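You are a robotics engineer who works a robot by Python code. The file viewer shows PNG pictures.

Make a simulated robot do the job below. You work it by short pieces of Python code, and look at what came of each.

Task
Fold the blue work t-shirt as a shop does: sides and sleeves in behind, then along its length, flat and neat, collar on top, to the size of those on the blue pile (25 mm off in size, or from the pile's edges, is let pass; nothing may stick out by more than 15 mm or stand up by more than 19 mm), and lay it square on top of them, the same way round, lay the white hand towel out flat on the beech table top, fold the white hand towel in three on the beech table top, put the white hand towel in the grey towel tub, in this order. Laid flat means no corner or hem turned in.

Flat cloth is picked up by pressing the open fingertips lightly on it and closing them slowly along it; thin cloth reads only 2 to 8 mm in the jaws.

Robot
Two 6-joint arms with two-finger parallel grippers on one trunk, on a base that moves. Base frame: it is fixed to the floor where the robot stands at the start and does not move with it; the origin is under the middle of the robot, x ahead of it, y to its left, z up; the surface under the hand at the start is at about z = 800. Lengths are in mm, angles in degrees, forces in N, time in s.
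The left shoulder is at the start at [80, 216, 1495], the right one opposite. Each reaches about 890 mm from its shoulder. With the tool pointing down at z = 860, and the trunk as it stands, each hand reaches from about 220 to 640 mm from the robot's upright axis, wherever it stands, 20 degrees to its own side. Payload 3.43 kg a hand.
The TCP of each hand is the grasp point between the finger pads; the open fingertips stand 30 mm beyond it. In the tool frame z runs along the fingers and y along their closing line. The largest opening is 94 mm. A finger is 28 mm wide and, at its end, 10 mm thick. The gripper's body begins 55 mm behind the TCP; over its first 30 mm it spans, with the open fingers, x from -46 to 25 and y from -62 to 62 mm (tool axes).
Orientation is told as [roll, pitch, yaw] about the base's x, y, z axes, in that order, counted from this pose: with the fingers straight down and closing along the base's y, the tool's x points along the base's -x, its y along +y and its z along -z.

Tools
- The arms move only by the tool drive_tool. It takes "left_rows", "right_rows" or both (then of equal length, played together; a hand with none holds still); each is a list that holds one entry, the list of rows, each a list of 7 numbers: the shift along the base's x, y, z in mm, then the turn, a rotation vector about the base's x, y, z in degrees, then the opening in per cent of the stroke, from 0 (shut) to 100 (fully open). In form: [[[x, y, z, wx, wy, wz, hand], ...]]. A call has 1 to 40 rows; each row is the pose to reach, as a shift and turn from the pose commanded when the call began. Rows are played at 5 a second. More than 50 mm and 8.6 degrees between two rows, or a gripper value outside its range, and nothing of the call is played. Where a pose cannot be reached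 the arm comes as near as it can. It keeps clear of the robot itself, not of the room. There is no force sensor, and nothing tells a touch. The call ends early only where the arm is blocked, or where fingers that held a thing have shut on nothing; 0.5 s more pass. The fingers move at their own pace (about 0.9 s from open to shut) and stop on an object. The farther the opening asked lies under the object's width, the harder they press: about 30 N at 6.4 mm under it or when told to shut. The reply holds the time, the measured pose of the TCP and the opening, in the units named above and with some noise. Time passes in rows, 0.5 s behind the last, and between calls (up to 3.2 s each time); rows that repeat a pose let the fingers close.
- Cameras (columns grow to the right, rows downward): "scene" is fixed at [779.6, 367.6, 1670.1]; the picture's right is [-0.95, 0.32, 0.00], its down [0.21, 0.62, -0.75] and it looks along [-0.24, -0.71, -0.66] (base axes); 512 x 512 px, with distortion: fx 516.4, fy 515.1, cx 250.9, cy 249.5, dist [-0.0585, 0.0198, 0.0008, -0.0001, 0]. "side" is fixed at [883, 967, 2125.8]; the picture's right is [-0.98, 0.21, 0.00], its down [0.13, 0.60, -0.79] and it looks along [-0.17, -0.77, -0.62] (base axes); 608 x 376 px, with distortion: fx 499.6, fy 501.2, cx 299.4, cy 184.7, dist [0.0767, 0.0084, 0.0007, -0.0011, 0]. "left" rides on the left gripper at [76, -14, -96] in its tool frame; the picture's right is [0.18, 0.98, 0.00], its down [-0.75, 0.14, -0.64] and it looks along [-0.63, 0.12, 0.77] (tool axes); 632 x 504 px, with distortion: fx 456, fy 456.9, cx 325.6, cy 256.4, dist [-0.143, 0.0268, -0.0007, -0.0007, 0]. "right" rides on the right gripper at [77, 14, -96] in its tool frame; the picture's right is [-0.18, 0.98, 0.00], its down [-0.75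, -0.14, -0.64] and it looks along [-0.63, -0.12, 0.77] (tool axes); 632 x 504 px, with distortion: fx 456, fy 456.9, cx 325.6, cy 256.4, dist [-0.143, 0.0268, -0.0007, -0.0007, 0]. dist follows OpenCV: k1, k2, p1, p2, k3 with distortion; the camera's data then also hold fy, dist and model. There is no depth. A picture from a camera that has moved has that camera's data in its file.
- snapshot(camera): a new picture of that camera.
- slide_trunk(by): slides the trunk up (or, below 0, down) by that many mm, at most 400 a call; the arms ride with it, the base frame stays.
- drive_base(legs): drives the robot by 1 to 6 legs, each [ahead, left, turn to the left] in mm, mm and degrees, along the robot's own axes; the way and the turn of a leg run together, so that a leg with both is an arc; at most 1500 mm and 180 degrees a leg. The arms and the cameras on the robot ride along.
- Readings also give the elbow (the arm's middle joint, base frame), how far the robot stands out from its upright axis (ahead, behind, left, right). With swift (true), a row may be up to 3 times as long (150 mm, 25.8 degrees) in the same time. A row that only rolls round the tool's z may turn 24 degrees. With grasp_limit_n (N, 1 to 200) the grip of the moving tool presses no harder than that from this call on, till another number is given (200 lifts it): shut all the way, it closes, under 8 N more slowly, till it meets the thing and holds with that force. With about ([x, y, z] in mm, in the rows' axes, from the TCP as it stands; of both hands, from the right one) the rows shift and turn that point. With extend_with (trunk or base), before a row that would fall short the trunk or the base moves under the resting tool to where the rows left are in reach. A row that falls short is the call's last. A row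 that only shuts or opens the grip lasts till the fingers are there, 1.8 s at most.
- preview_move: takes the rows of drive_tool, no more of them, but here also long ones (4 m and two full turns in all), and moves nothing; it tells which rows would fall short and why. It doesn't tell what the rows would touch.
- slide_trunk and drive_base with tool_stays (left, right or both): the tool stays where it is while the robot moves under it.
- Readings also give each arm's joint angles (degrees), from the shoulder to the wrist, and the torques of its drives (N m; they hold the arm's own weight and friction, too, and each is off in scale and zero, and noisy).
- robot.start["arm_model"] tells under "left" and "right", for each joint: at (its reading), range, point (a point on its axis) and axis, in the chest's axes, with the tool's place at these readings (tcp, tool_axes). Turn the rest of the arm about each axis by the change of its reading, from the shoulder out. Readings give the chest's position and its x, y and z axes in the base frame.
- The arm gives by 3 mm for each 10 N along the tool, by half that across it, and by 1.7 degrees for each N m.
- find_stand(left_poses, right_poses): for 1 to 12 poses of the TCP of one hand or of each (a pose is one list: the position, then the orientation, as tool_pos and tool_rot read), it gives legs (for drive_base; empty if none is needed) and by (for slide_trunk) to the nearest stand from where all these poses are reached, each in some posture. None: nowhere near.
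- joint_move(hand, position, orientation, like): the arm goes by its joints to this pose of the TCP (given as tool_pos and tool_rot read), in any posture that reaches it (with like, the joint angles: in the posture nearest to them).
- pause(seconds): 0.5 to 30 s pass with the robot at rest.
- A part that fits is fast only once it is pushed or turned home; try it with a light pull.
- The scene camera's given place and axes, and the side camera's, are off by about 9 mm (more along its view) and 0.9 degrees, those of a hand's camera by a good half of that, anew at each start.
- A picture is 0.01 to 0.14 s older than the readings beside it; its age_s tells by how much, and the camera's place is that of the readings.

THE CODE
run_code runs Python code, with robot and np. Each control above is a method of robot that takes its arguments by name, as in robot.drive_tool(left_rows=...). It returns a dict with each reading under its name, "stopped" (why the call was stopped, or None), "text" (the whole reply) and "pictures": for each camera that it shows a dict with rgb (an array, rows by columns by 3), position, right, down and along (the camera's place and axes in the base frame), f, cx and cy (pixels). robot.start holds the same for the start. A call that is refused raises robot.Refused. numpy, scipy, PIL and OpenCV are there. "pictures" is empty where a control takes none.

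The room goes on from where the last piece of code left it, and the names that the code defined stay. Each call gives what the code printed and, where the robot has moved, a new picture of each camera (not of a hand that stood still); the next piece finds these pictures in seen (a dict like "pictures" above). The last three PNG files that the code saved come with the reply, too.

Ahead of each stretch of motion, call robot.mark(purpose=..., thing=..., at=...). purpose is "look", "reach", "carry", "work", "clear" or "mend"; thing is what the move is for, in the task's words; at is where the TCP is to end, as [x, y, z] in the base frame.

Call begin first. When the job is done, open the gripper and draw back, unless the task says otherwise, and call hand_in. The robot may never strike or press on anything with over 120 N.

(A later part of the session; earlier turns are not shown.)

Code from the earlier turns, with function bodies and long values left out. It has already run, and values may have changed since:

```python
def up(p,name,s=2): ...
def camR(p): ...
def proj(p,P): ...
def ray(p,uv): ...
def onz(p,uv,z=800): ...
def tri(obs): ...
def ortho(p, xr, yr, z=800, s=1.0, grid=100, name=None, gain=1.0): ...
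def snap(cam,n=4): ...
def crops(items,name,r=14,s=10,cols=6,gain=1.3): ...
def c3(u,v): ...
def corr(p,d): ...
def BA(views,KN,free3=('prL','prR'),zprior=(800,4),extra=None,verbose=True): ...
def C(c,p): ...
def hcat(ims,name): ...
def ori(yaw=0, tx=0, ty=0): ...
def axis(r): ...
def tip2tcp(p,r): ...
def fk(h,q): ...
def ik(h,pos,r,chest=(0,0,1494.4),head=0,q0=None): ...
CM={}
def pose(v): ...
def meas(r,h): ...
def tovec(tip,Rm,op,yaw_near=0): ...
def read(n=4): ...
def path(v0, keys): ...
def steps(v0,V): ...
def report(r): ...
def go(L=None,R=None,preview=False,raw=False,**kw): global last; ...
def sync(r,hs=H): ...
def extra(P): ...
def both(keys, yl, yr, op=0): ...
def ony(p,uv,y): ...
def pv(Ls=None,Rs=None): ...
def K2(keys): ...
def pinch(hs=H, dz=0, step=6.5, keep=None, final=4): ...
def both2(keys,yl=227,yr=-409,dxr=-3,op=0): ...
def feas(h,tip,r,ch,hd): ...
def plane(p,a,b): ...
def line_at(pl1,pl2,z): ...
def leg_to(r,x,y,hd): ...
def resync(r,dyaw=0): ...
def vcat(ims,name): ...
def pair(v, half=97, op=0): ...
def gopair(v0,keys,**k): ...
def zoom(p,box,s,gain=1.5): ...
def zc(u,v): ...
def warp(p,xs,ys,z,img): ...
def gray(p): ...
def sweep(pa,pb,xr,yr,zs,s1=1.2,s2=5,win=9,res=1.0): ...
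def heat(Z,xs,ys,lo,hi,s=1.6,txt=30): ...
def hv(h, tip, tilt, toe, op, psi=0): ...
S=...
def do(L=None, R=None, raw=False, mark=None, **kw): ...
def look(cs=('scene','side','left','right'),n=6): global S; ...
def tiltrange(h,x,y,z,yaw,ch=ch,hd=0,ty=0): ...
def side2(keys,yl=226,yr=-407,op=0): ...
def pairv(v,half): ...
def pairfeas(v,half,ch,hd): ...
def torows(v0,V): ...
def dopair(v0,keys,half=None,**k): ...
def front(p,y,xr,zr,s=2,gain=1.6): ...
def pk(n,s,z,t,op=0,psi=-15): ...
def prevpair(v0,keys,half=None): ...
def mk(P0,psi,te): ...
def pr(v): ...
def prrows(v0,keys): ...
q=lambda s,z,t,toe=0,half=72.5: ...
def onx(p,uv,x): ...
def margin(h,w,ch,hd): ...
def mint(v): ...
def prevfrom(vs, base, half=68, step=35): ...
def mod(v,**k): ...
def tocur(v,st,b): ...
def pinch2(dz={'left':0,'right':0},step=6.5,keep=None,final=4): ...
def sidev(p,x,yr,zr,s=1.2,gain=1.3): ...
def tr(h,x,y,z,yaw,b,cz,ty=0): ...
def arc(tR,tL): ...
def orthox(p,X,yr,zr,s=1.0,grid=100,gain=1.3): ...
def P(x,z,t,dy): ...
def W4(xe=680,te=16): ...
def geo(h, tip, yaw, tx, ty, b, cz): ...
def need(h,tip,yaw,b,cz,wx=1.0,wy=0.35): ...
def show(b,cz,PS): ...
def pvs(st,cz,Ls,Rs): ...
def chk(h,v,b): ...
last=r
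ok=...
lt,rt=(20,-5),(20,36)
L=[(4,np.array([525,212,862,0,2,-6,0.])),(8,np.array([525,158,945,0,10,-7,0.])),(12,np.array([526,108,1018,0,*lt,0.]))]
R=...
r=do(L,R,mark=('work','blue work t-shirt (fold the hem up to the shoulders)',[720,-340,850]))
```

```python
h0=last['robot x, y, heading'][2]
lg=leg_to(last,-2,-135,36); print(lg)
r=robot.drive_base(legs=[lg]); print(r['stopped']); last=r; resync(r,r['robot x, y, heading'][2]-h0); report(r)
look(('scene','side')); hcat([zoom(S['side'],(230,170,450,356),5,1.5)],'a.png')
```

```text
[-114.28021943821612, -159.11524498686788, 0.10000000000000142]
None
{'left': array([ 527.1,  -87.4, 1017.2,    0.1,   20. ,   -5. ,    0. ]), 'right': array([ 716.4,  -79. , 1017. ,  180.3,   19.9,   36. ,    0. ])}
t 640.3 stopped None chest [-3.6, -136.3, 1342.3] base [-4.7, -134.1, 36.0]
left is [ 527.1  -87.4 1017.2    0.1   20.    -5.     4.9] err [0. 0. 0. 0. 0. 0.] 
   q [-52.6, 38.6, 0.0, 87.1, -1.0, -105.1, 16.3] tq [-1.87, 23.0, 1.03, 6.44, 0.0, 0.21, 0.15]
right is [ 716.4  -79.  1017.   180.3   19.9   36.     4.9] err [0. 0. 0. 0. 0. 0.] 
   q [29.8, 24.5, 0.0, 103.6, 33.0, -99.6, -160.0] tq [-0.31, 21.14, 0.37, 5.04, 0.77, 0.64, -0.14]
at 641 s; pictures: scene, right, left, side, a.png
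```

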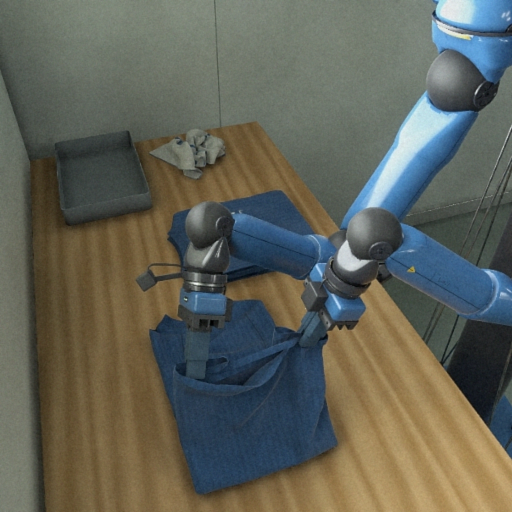

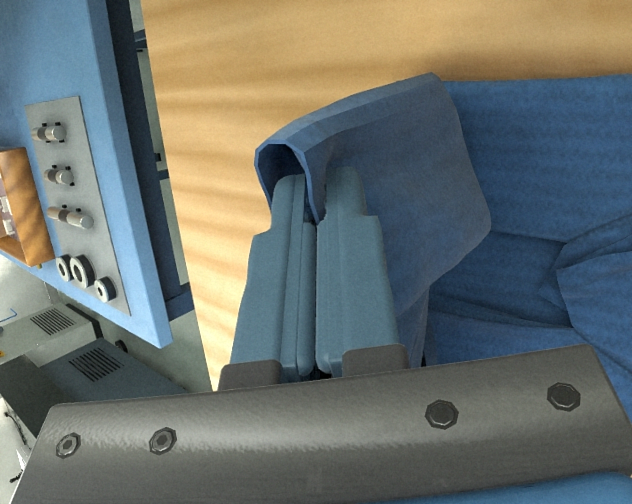

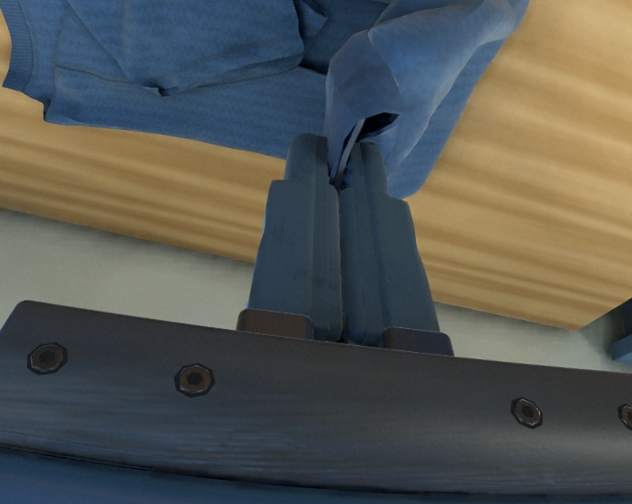

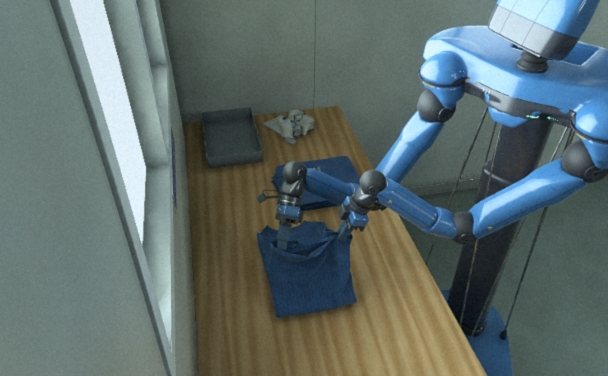

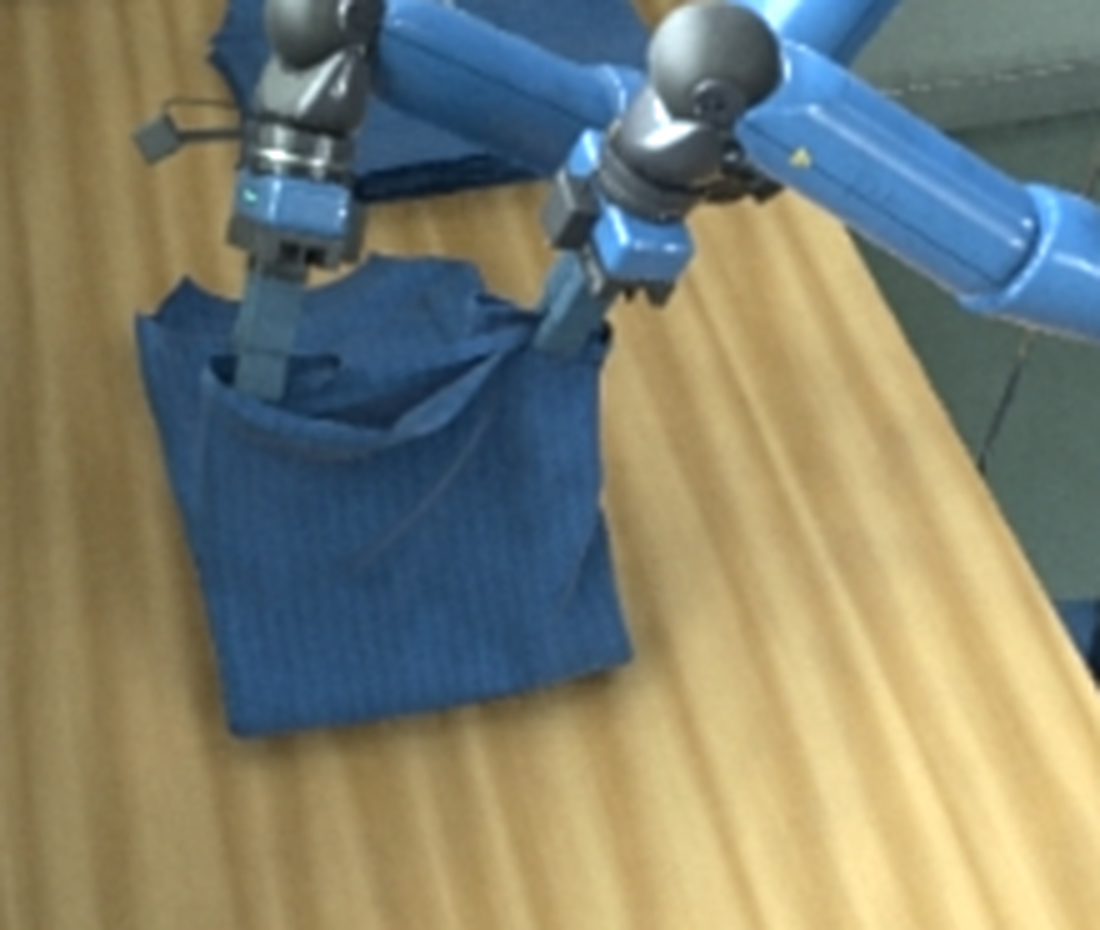

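```python
lg=leg_to(last,-4,-548,36); print(lg)
r=robot.drive_base(legs=[lg],tool_stays='both'); print(r['stopped']); last=r; report(r)
r=robot.pause(seconds=0.5); last=r; resync(r,0)
look(('scene','side'))
ortho(S['scene'],(440,810),(-470,80),z=808,s=2.2,grid=50,name='b.png',gain=1.6)
```

```text
[-242.7180040277921, -335.2635836483954, 0.0]
None
t 649.6 stopped None chest [-2.3, -549.9, 1342.3] base [-3.4, -549.6, 36.0]
left is [ 527.9  -88.2 1016.6    0.1   19.9   -5.1    4.9] err [ 0.9 -0.8 -0.6 -0.  -0.1 -0.1] 
   q [-9.0, 44.6, 0.0, 75.4, 13.8, -103.8, -21.7] tq [-1.66, 24.55, 1.13, 6.66, 0.32, 0.13, 0.14]
right is [ 717.1  -79.6 1016.6  180.2   19.9   35.9    4.9] err [ 0.7 -0.5 -0.4 -0.   0.  -0.1] 
   q [-9.7, 58.6, 0.0, 39.8, 11.8, -58.8, -137.1] tq [-0.02, 31.48, 0.3, 6.83, 0.16, 0.7, -0.12]
{'left': array([ 527.9,  -88.7, 1016.8,    0.1,   19.9,   -5.1,    0. ]), 'right': array([ 717.2,  -80.2, 1016.8,  180.2,   19.9,   35.9,    0. ])}
at 650 s; pictures: scene, side, b.png
```

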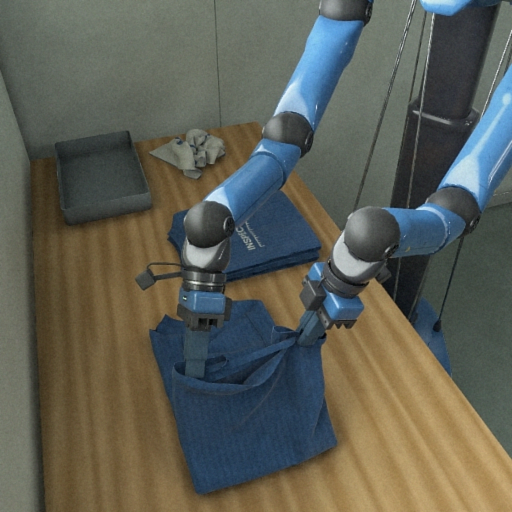

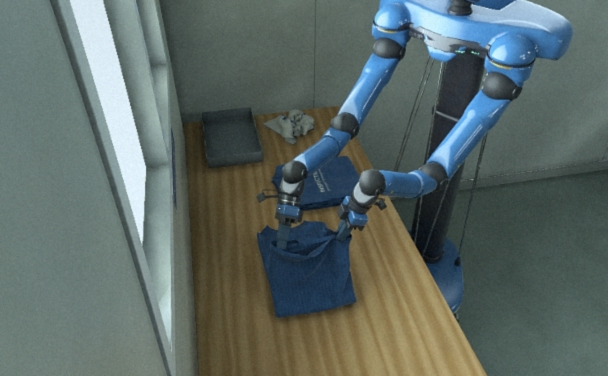

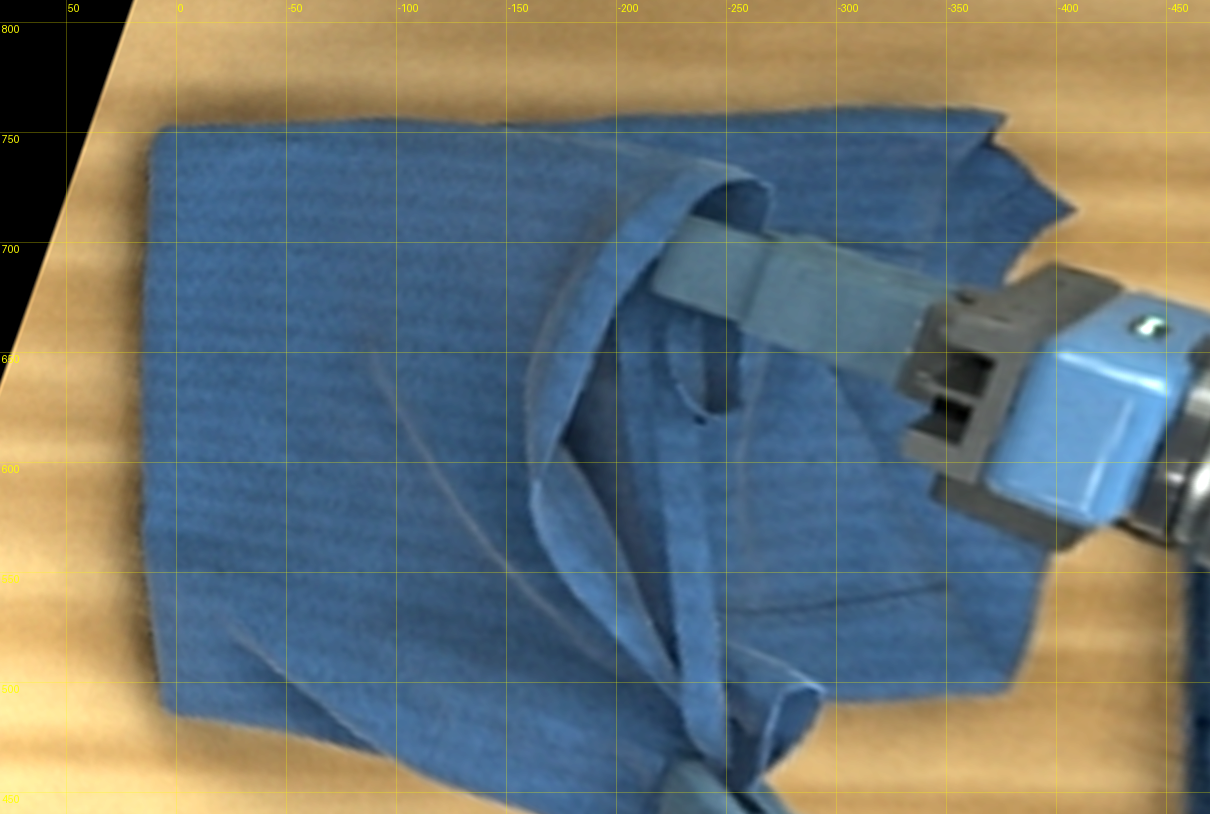

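```python
L=[(4,np.array([529,-155,1010,0,16,2,0.])),(9,np.array([530,-255,925,0,8,12,0.])),(15,np.array([531,-334,826,0,2,24,0.]))]
R=[(4,np.array([718,-152,1010,180,16,37,0.])),(9,np.array([720,-257,925,180,8,38,0.])),(15,np.array([722,-339,826,180,0,40,0.]))]
r=do(L,R)
if r is not None:
    look()
    ortho(S['scene'],(440,810),(-470,20),z=815,s=2.4,grid=50,name='b.png',gain=1.6)
```

```text
rows 15 {'left': array([30.3,  2.9]), 'right': array([30.4,  1.8])}
every row is in reach
t 653.5 stopped None chest [-2.5, -550.6, 1342.3] base [-3.5, -549.6, 36.0]
left is [ 531.  -334.1  826.5   -0.1    2.1   24.     4.8] err [-0.  -0.1  0.5 -0.1  0.1 -0. ] 
   q [-45.7, 45.4, 0.0, 38.1, -24.1, -85.9, 11.9] tq [-1.53, 23.77, 1.12, 6.62, -0.29, -0.24, 0.06]
right is [ 721.5 -339.5  826.4  179.9    0.2   40.1    4.9] err [-0.5 -0.5  0.4 -0.1  0.2  0.1] 
   q [16.5, 38.2, 0.0, 45.0, 39.6, -72.3, -169.3] tq [-0.7, 25.54, 0.45, 5.99, 0.84, 0.07, -0.03]
at 654 s; pictures: scene, right, left, side, b.png
```

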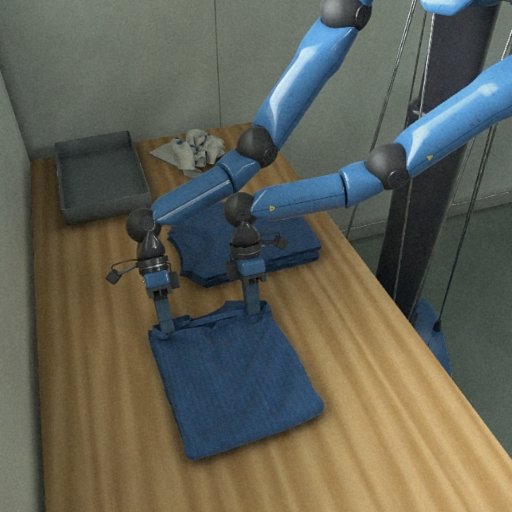

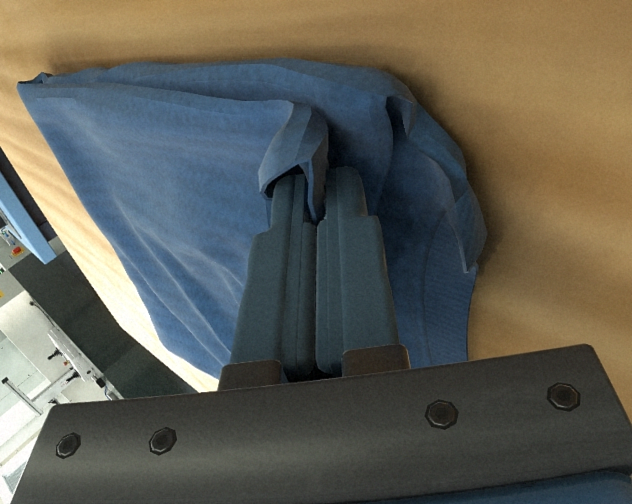

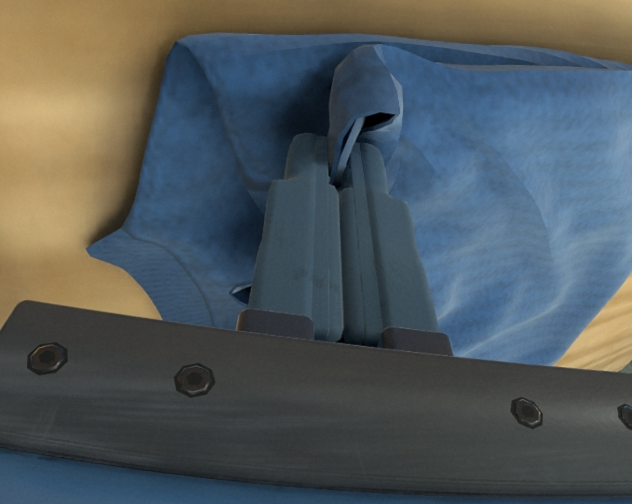

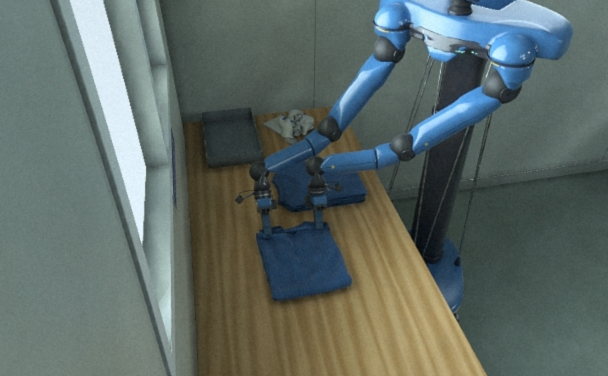

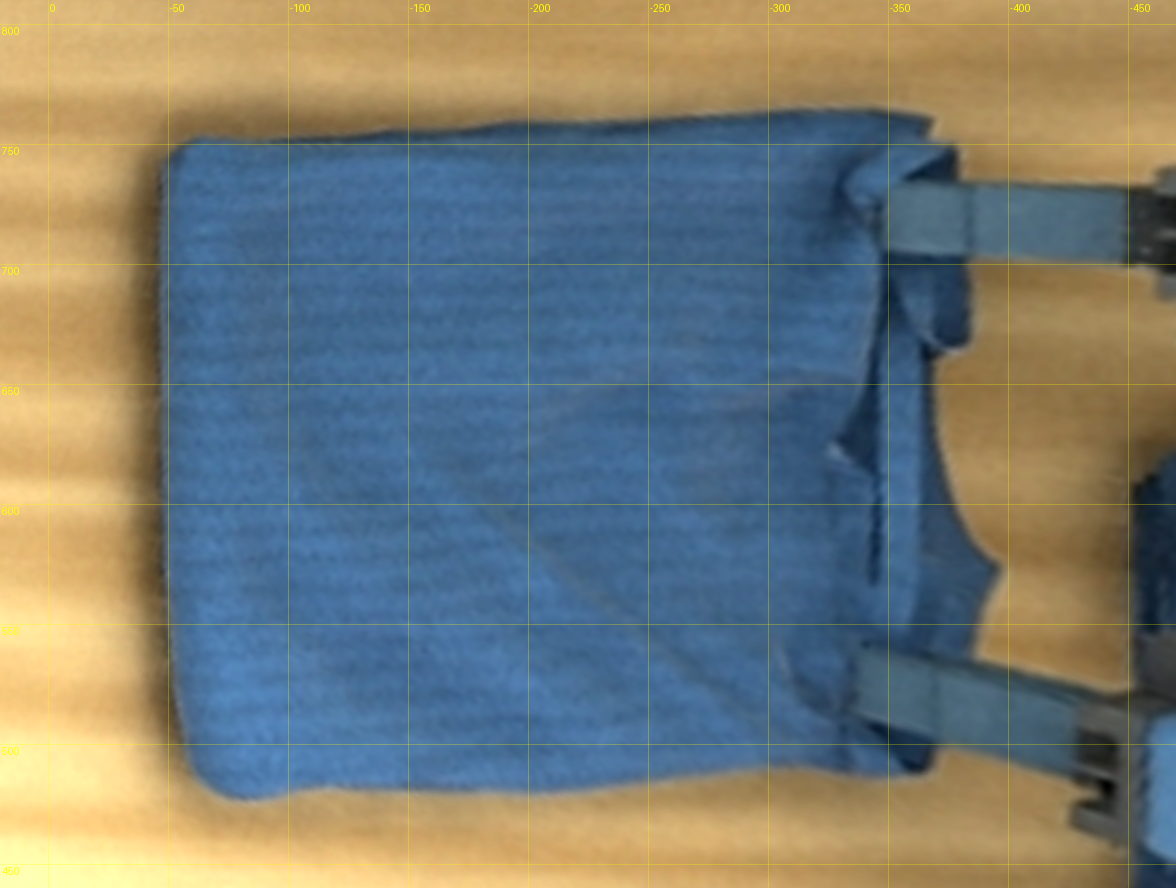

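```python
cl,cr=CM['left'].copy(),CM['right'].copy()
L=[(2,mod(cl,dy=-3,z=821)),(4,mod(cl,dy=-10,z=823,op=20)),(7,mod(cl,dy=-42,z=845,op=24,ty=20)),(11,np.array([528,-372,885,0,2,4,60.]))]
R=[(2,mod(cr,dy=-3,z=822)),(4,mod(cr,dy=-10,z=825,op=20)),(7,mod(cr,dy=-45,z=846,op=24,ty=34)),(11,np.array([728,-375,885,180,3,14,60.]))]
r=do(L,R,mark=('clear','blue work t-shirt',[728,-382,914]))
if r is not None:
    look(); S2=dict(S)
    ortho(S['scene'],(440,810),(-470,20),z=815,s=2.4,grid=50,name='b.png',gain=1.6)
    a=ortho(S['right'],(470,790),(-440,-260),z=812,s=2.8,grid=20,gain=1.6)
    b=ortho(S['left'],(470,790),(-440,-260),z=812,s=2.8,grid=20,gain=1.4)
    hcat([b,a],'a.png')
```

```text
rows 11 {'left': array([16.1,  5.4]), 'right': array([17. ,  6.8])}
every row is in reach
t 656.1 stopped None chest [-2.4, -550.6, 1342.3] base [-3.5, -549.6, 36.0]
left is [ 527.9 -372.5  885.3   -0.2    2.1    3.9   59.5] err [-0.1 -0.5  0.3 -0.2  0.1 -0.1] 
   q [-41.7, 41.4, 0.0, 59.7, -4.1, -99.3, 4.8] tq [-1.53, 23.84, 1.23, 6.5, -0.05, -0.02, 0.09]
right is [ 728.2 -375.8  885.6  180.1    3.    13.8   60. ] err [ 0.2 -0.8  0.6  0.1  0.  -0.2] 
   q [10.8, 40.4, 0.0, 60.5, 11.1, -92.1, -153.7] tq [-0.72, 27.04, 0.26, 5.71, 0.3, 0.15, -0.11]
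at 656 s; pictures: scene, right, left, side, b.png, a.png
```

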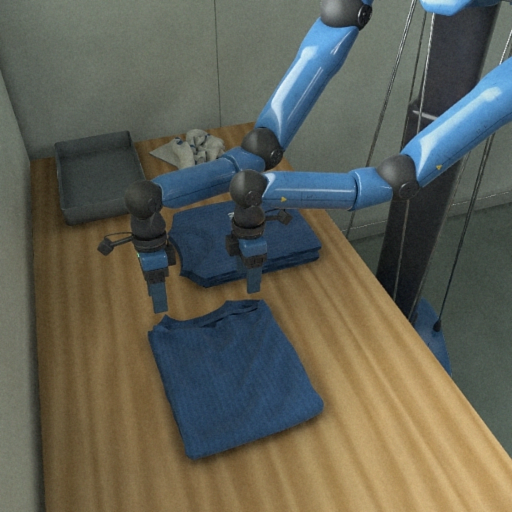

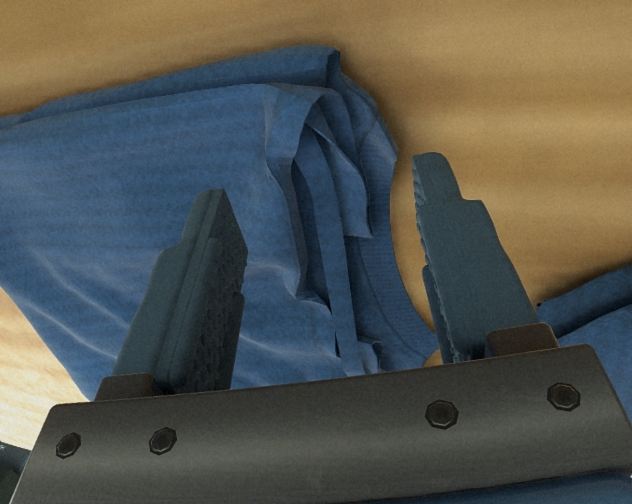

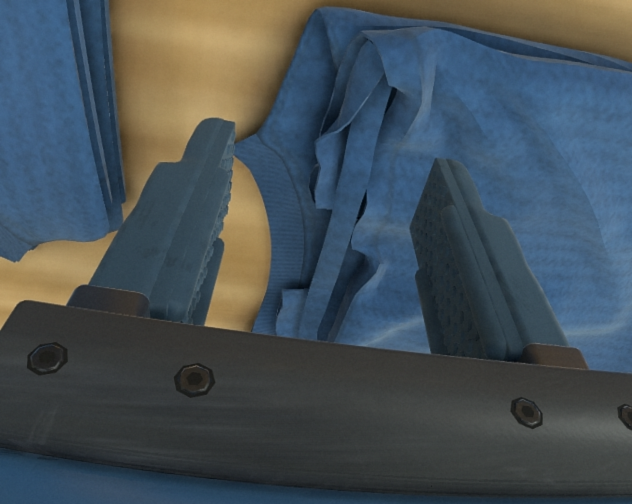

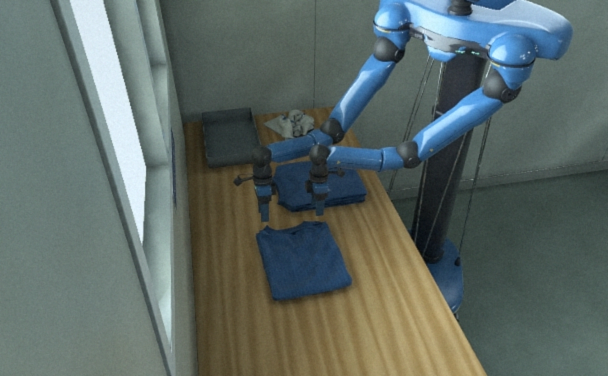

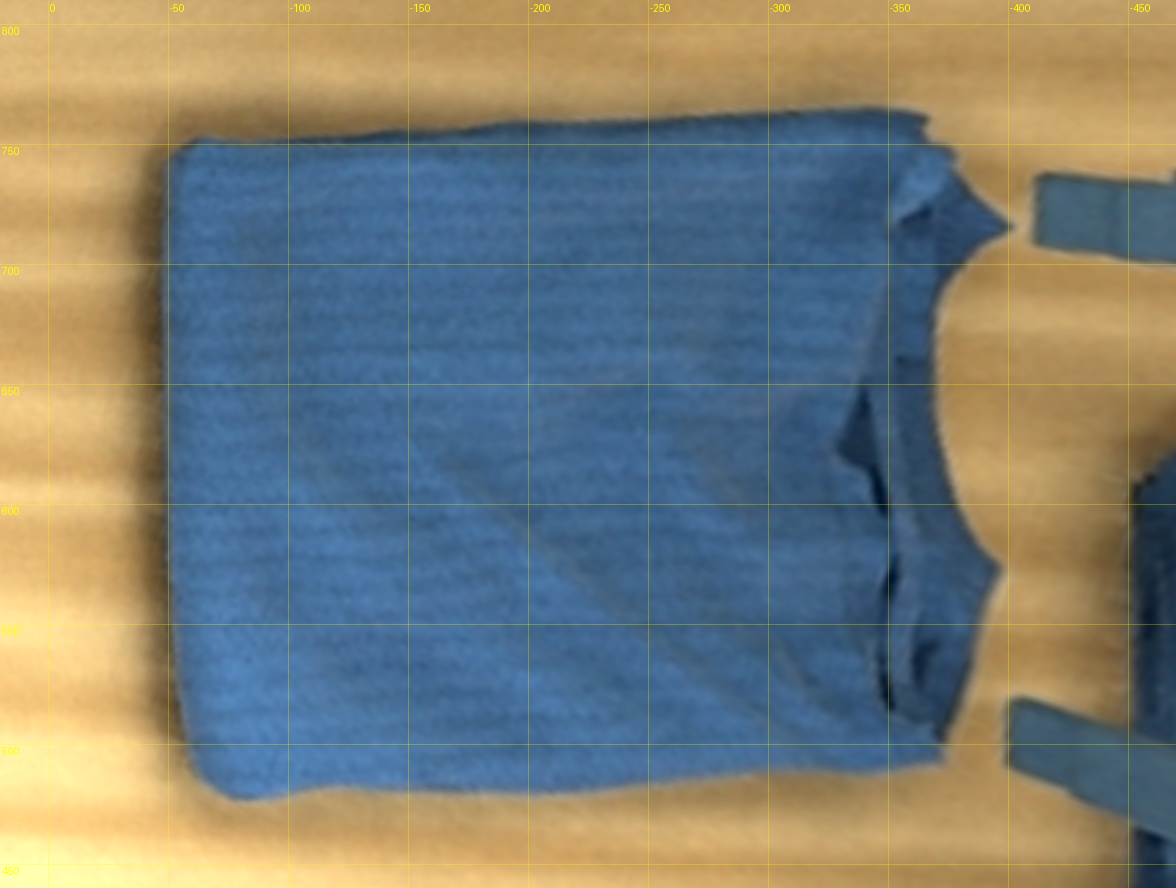

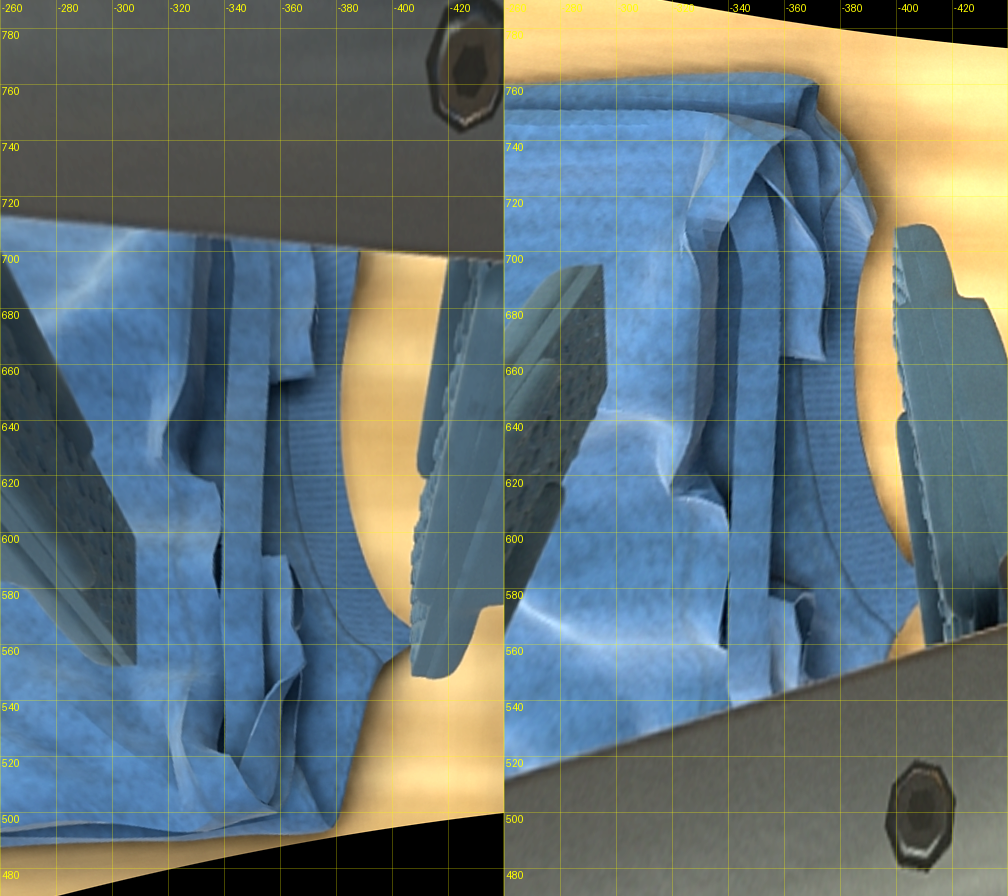

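```python
hcat([zoom(S['right'],(230,30,430,390),3,2.2),zoom(S['left'],(250,0,450,360),3,1.8)],'a.png')
zs=np.arange(800,850,1.0)
xs,ys,V=sweep(S['left'],S['right'],(530,720),(-400,-250),zs,s1=.6,s2=3,win=3.5,res=.5)
Z=zs[V.argmax(0)]; Z[V.max(0)<0.3]=np.nan
heat(Z,xs,ys,800,845,s=2.4,txt=24).save('b.png')
hcat([zoom(S['scene'],(135,285,335,470),5,1.9)],'c.png')
```

```text
at 656 s; pictures: a.png, b.png, c.png
```

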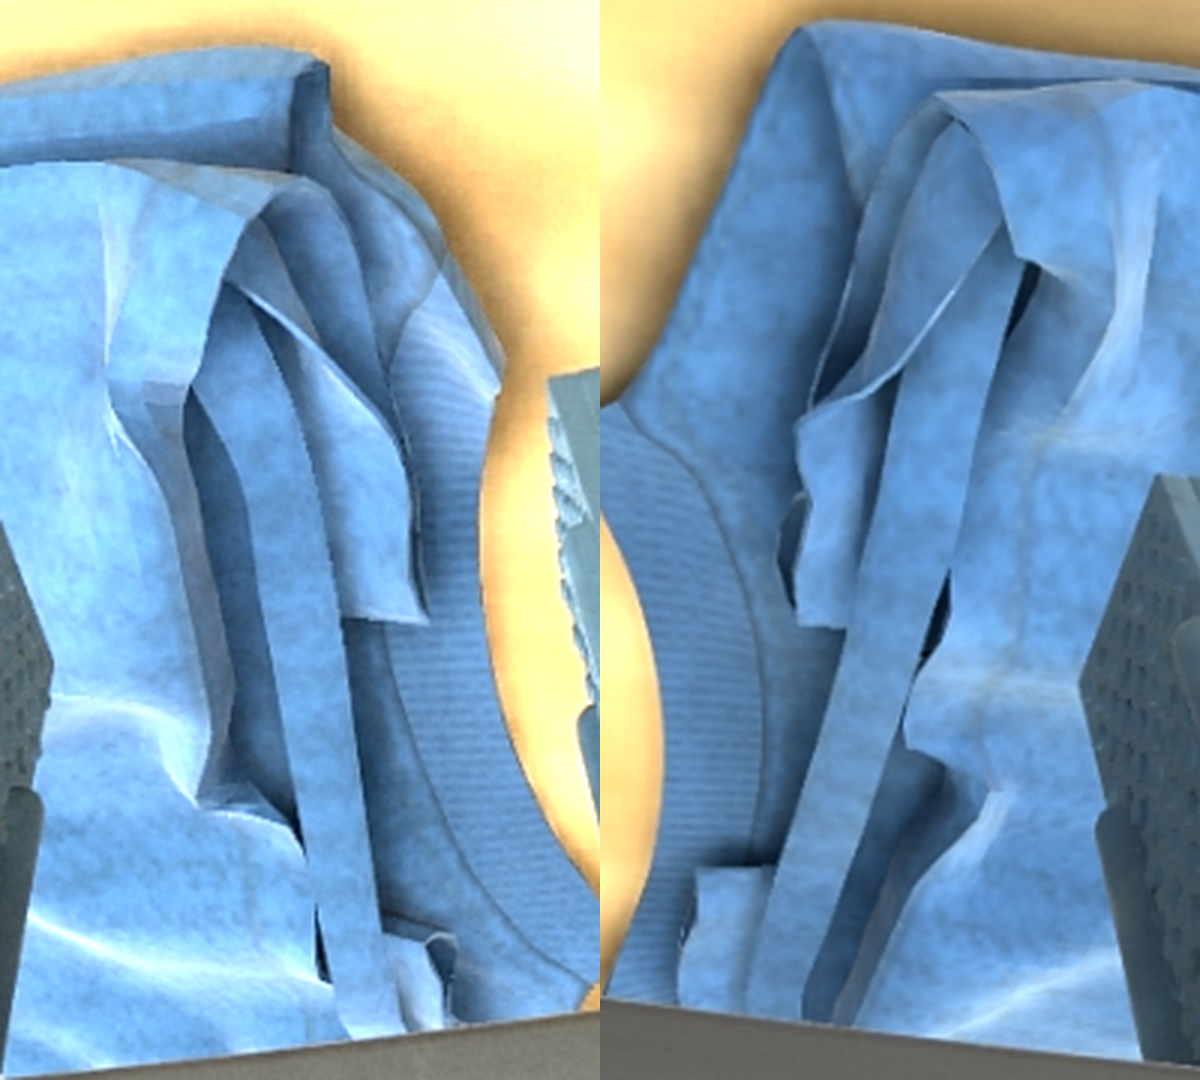

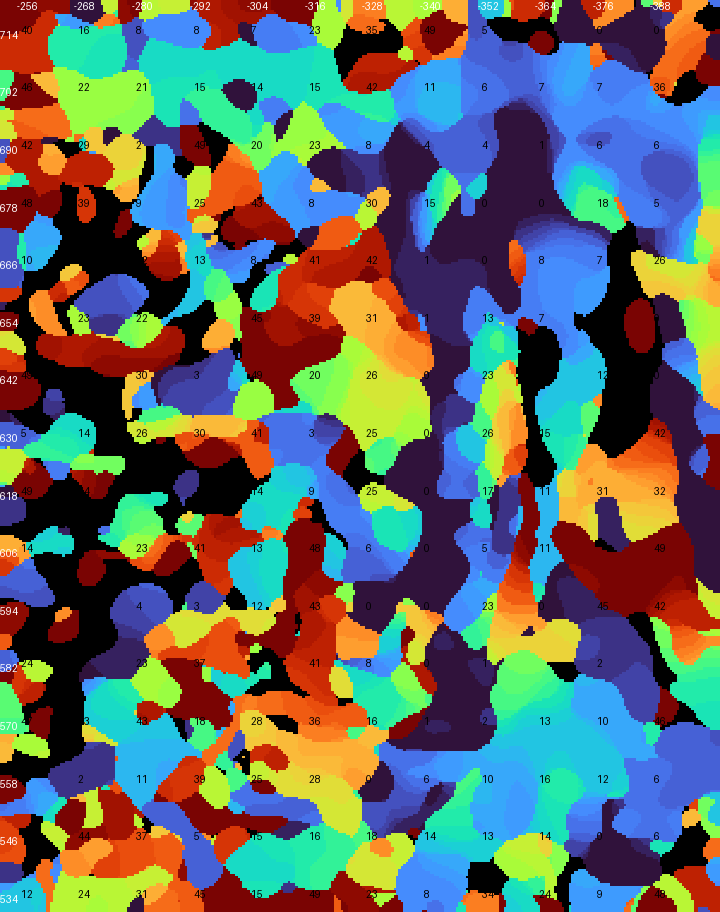

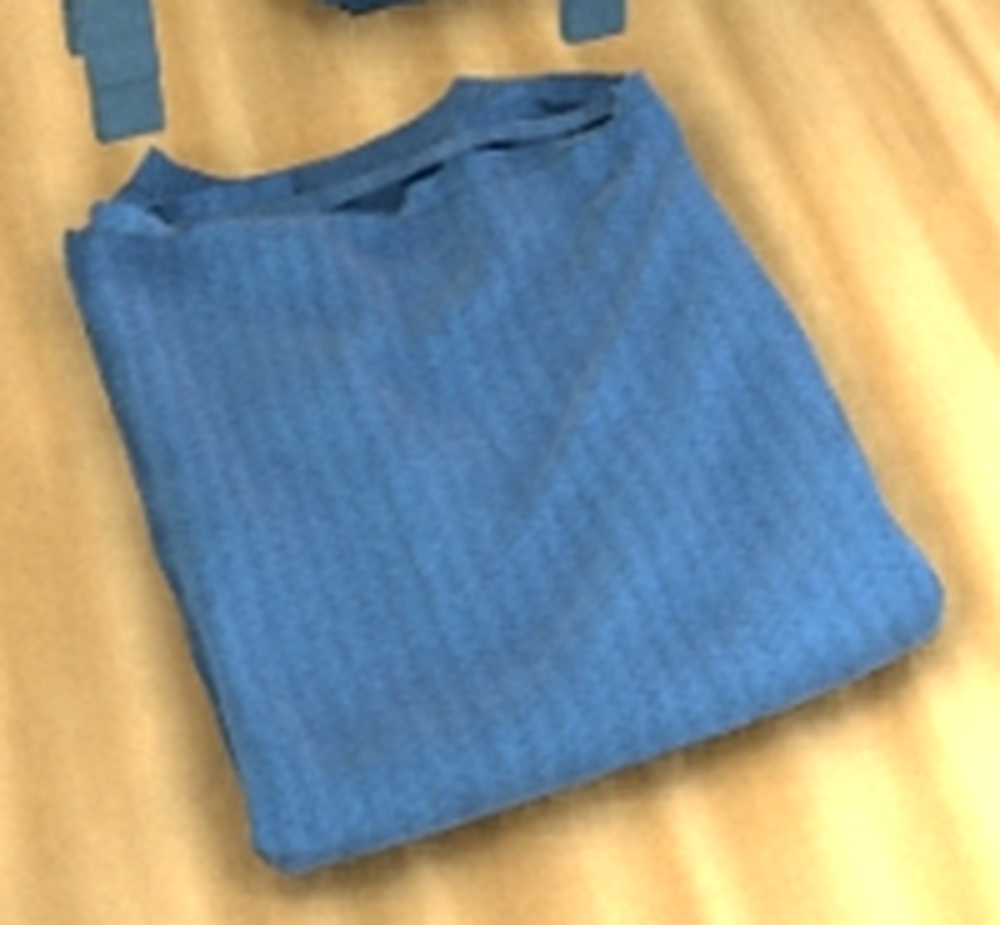

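```python
sc=lambda u,v:(135+u/5,285+v/5)
rr=lambda u,v:(230+u/3,30+v/3)
ll=lambda u,v:(250+(u-600)/3,v/3)
print('far neck',tri([(S['scene'],sc(155,148)),(S['right'],rr(503,375))]))
print('far corner',tri([(S['scene'],sc(67,232)),(S['right'],rr(328,66))]))
print('near neck',tri([(S['scene'],sc(458,77)),(S['left'],(236,143))]))
print('near corner',tri([(S['scene'],sc(640,70)),(S['left'],ll(803,25))]))
print('flap corner far',tri([(S['left'],ll(698,868)),(S['right'],rr(428,622))]))
print('flap corner near',tri([(S['left'],ll(797,625)),(S['right'],rr(455,935))]))
print('hem kink',tri([(S['left'],ll(995,790)),(S['right'],rr(197,803))]))
hcat([ortho(S['scene'],(260,690),(-790,-420),z=838,s=2,grid=50,gain=1.6),ortho(S['side'],(260,690),(-790,-420),z=838,s=2,grid=50,gain=1.6)],'a.png')
```

```text
far neck (array([ 713.9, -394. ,  821. ]), [array([ 0.1, -0.1]), array([-0.3, -0.8])])
far corner (array([ 759.3, -371. ,  807.3]), [array([ 0.4, -0.2]), array([-0.6, -2.3])])
near neck (array([ 567.8, -407.3,  800.1]), [array([0.6, 0.4]), array([-2.4,  2.4])])
near corner (array([ 492.4, -376.6,  811.2]), [array([-1. , -0.2]), array([ 3.8, -4.9])])
flap corner far (array([ 659.2, -372.6,  808.9]), [array([-2. , -0.6]), array([-2.4,  0.1])])
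flap corner near (array([ 585.5, -368.1,  819.8]), [array([-9.2, -2.6]), array([-7.6,  0.5])])
hem kink (array([ 620.1, -320.6,  818.4]), [array([-2.7, -1.3]), array([-2.7,  0.6])])
at 656 s; pictures: a.png
```

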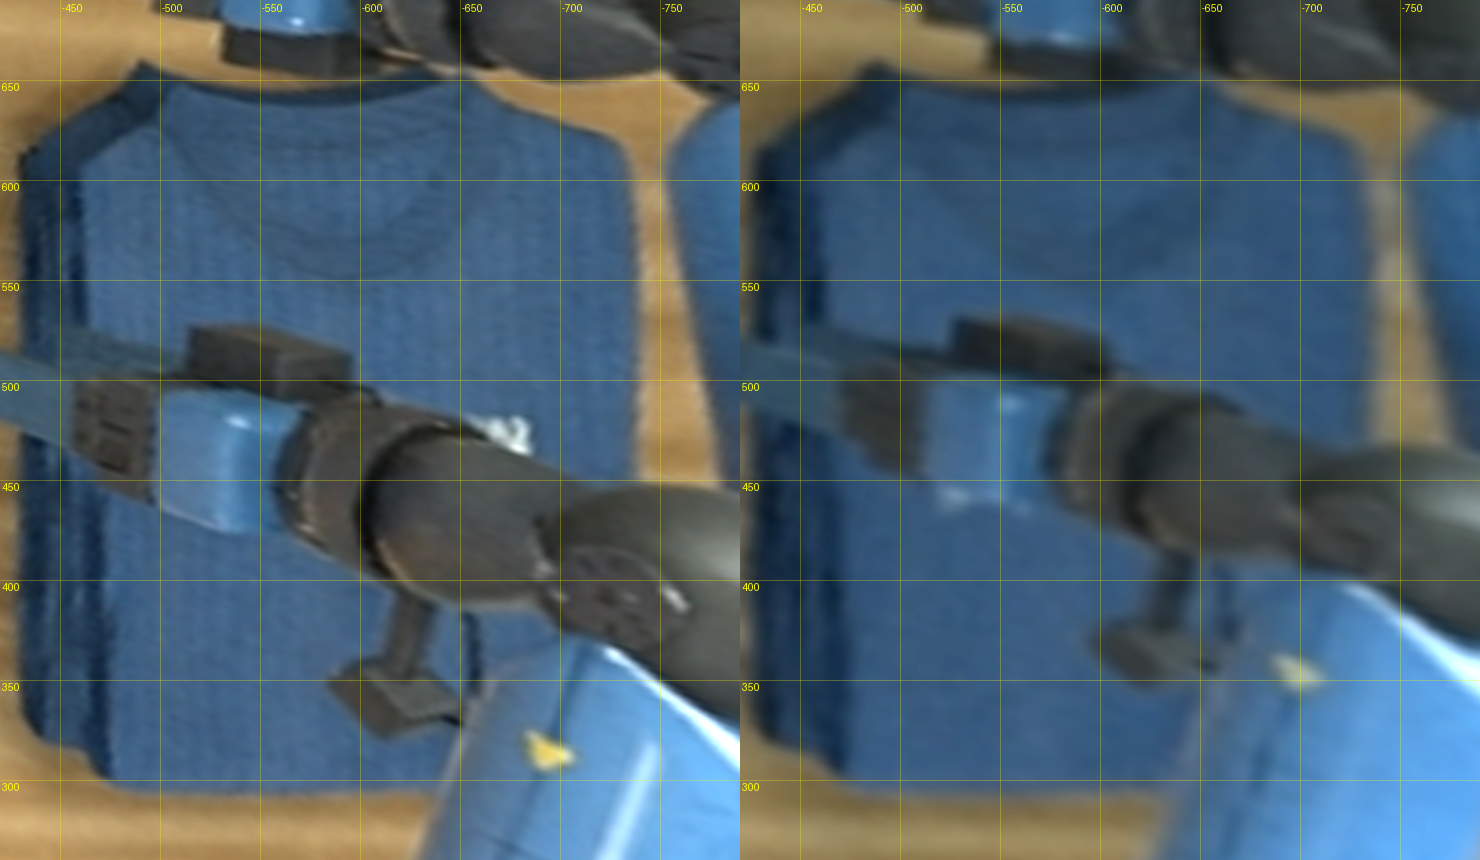

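```python
def scoop(X,yaw,yi,zi,g,zo0=800.0,tmax=18,tx=0):
    # inner fingertip at (yi,zi); outer one g further towards -y and on the table
    t=6.
    for _ in range(8):
        zo=zo0+6*np.sin(np.radians(t))
        t=min(tmax,np.degrees(np.arcsin(np.clip((zi-zo)/max(g,1),0,1))))
    c,s=np.cos(np.radians(t)),np.sin(np.radians(t))
    return np.array([X,yi-g/2*c,zi-g/2*s,yaw,tx,t,g/0.94])
vl=scoop(523,2,-323,808,73); vr=scoop(729,182,-317,808,82); print(vl,vr)
L=[(3,mod(vl,z=845)),(7,vl)]; R=[(3,mod(vr,z=845,dty=2)),(7,vr)]
r=do(L,R,mark=('reach','blue work t-shirt (collar end of the folded shirt)',[729,-358,834]))
if r is not None: look(('left','right'))
```

```text
[ 523.  -359.3  804.3    2.     0.     5.8   77.7] [ 729.  -357.8  804.3  182.     0.     5.2   87.2]
rows 7 {'left': array([17.7,  1.6]), 'right': array([19.1,  3.5])}
right hand would fall short: row 7 (row 7: the arm is stretched; short by 5.0 mm and 0.0 degrees; the last pose is in reach with the trunk moved by -50.0 mm; with extend_with the robot looks for a place from which the rows are in reach)
at 656 s; pictures: scene, side
```

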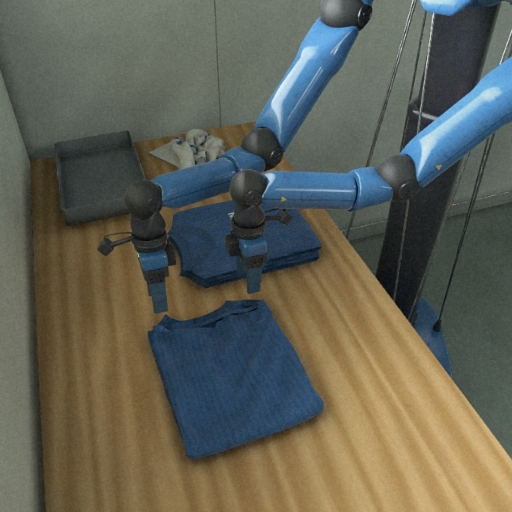

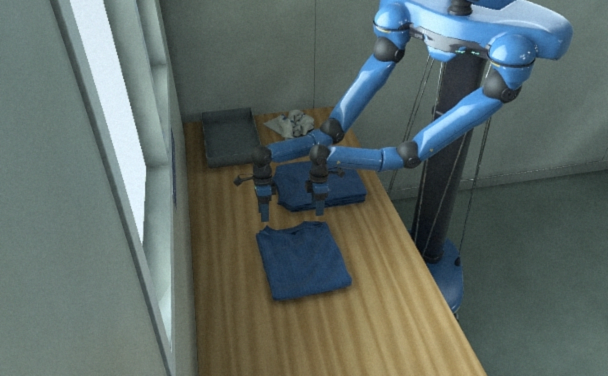

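```python
b=last['robot x, y, heading']
gs=[73,50,30,10]
t=pvs(tuple(b),1304,[scoop(523,2,-323,806,g) for g in gs],[scoop(729,182,-317,806,g+(9 if g==73 else 0)) for g in gs]); print(t)
if 'every row' in t:
    robot.mark(purpose='reach',thing='blue work t-shirt (collar end of the folded shirt)',at=[729,-358,834])
    r=robot.slide_trunk(by=-38); last=r; resync(r,0)
    L=[(3,mod(vl,z=838)),(6,vl)]; R=[(3,mod(vr,z=840,dty=2)),(6,vr)]
    r=do(L,R)
    if r is not None: look(('left','right'))
```

```text
every row is in reach
{'left': array([ 527.6, -372.5,  848.2,   -0.2,    2.2,    4. ,   60. ]), 'right': array([ 727.6, -375.5,  848.2,  180.1,    3.1,   13.9,   60. ])}
rows 6 {'left': array([15.1,  1.7]), 'right': array([16.2,  3.4])}
every row is in reach
t 658.9 stopped None chest [-4.1, -551.3, 1305.0] base [-3.5, -549.6, 36.0]
left is [ 522.5 -359.3  805.9    2.3   -0.1    6.    77.5] err [-0.5  0.   1.6  0.3 -0.1  0.2] 
   q [-41.2, 42.6, 0.0, 49.8, -5.9, -93.1, 7.2] tq [-1.84, 22.15, 1.1, 5.63, 0.11, 0.06, 0.08]
right is [ 728.6 -357.6  805.5  181.9    0.     5.5   87.4] err [-0.4  0.2  1.3 -0.1  0.   0.3] 
   q [7.0, 51.2, 0.0, 33.1, 4.8, -81.7, -153.5] tq [-0.44, 26.23, 0.29, 4.8, 0.02, -0.06, -0.13]
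at 659 s; pictures: scene, right, left, side
```

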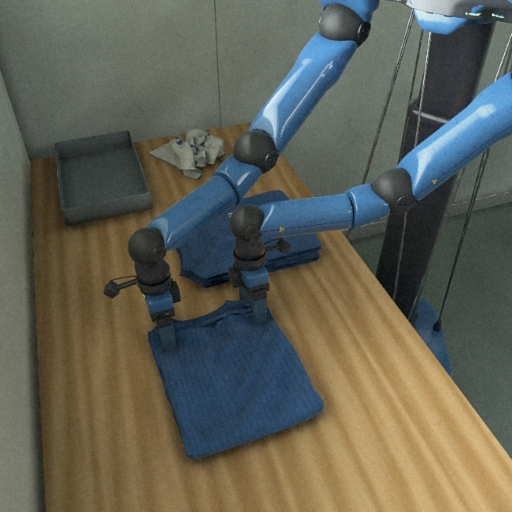

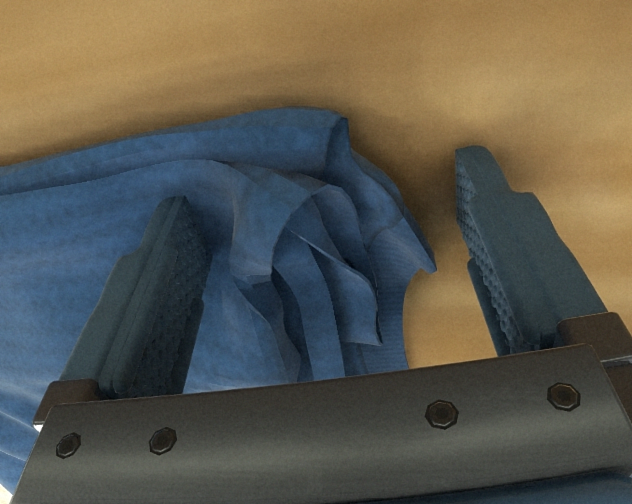

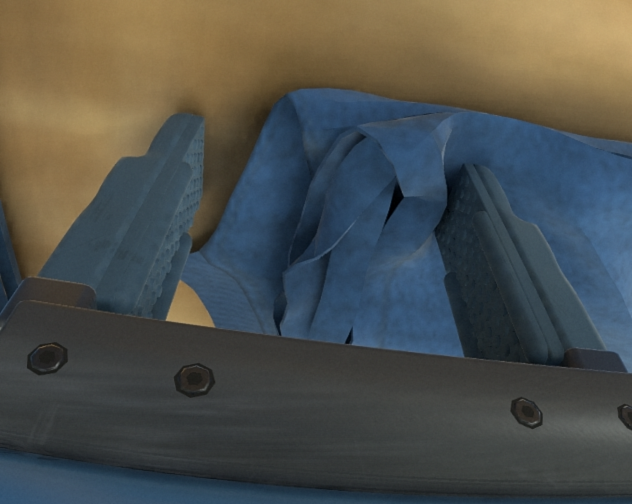

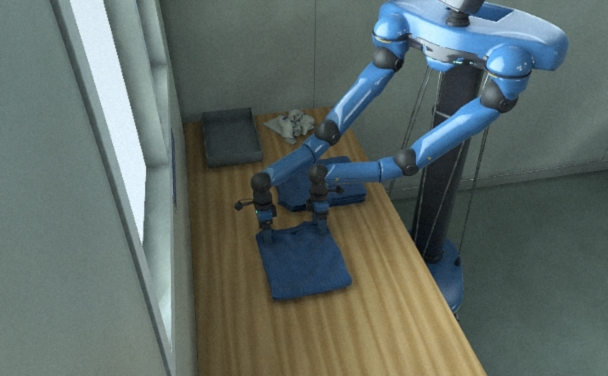

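```python
def closing(X,yaw,yi,gs,g0,zi=808,zo0=798.5,tmax=18):
    rows=[]; prev=g0
    for g in gs:
        v=scoop(X,yaw,yi,zi,max(prev,9),zo0,tmax); v[6]=g/0.94; rows.append(v); prev=g
    return rows
gl=[73]+list(np.linspace(73,36,8)[1:])+[36]; gr=[82]+list(np.linspace(82,36,8)[1:])+[36]
r=do(closing(523,2,-323,gl,73),closing(729,182,-317,gr,82),raw=True)
```

```text
rows 9 {'left': array([2.4, 1.5]), 'right': array([3. , 1.8])}
every row is in reach
t 662.0 stopped None chest [-4.4, -552.6, 1304.8] base [-3.4, -549.6, 36.0]
left is [ 523.2 -343.4  806.8    2.4   -0.    12.7   38.4] err [ 0.2 -2.9  2.9  0.4 -0.  -0.4] 
   q [-42.2, 43.0, 0.0, 48.3, -12.6, -92.7, 8.2] tq [0.98, 20.6, 1.08, 4.81, -0.99, 0.02, 0.1]
right is [ 728.2 -336.3  806.7  182.1   -0.2   12.8   36.6] err [-0.8 -1.7  2.8  0.1 -0.2 -0.3] 
   q [7.6, 50.4, 0.0, 34.1, 11.5, -78.8, -155.5] tq [-2.92, 26.56, 0.26, 4.14, 1.18, 0.75, -0.12]
at 662 s; pictures: scene, right, left, side
```

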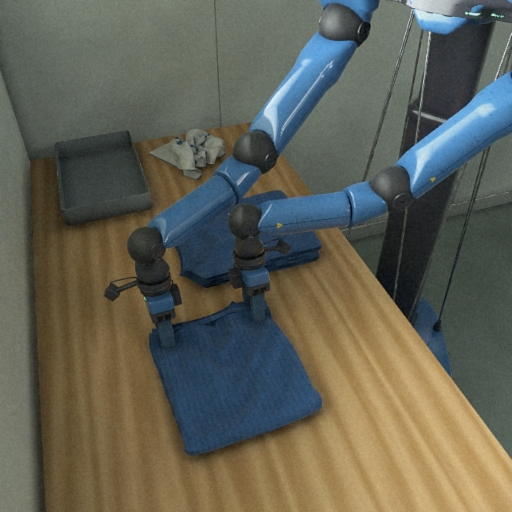

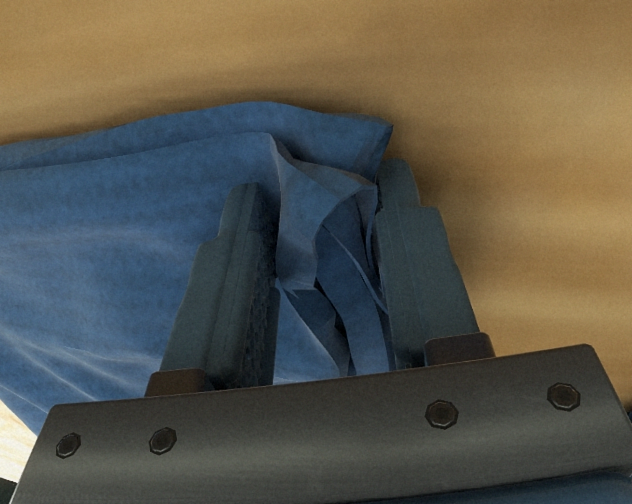

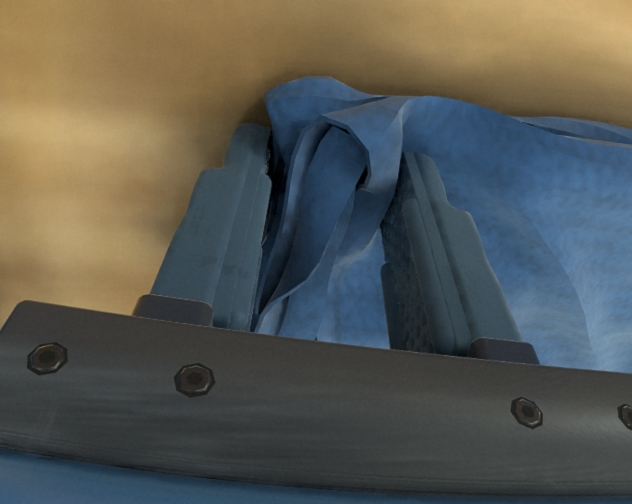

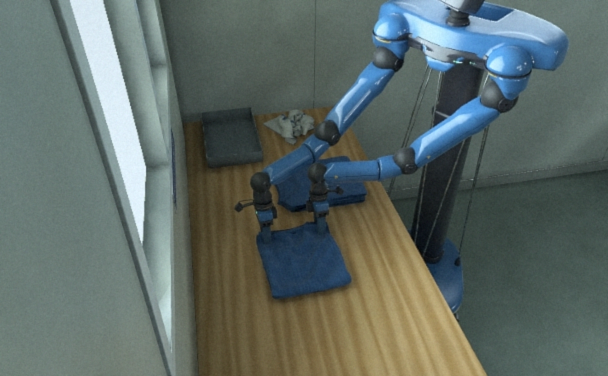

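```python
look()
hcat([zoom(S['left'],(200,50,470,350),3,1.8),zoom(S['right'],(210,80,470,380),3,2.4)],'a.png')
hcat([zoom(S['scene'],(135,270,300,380),7,2.0)],'b.png')
```

```text
at 662 s; pictures: a.png, b.png
```

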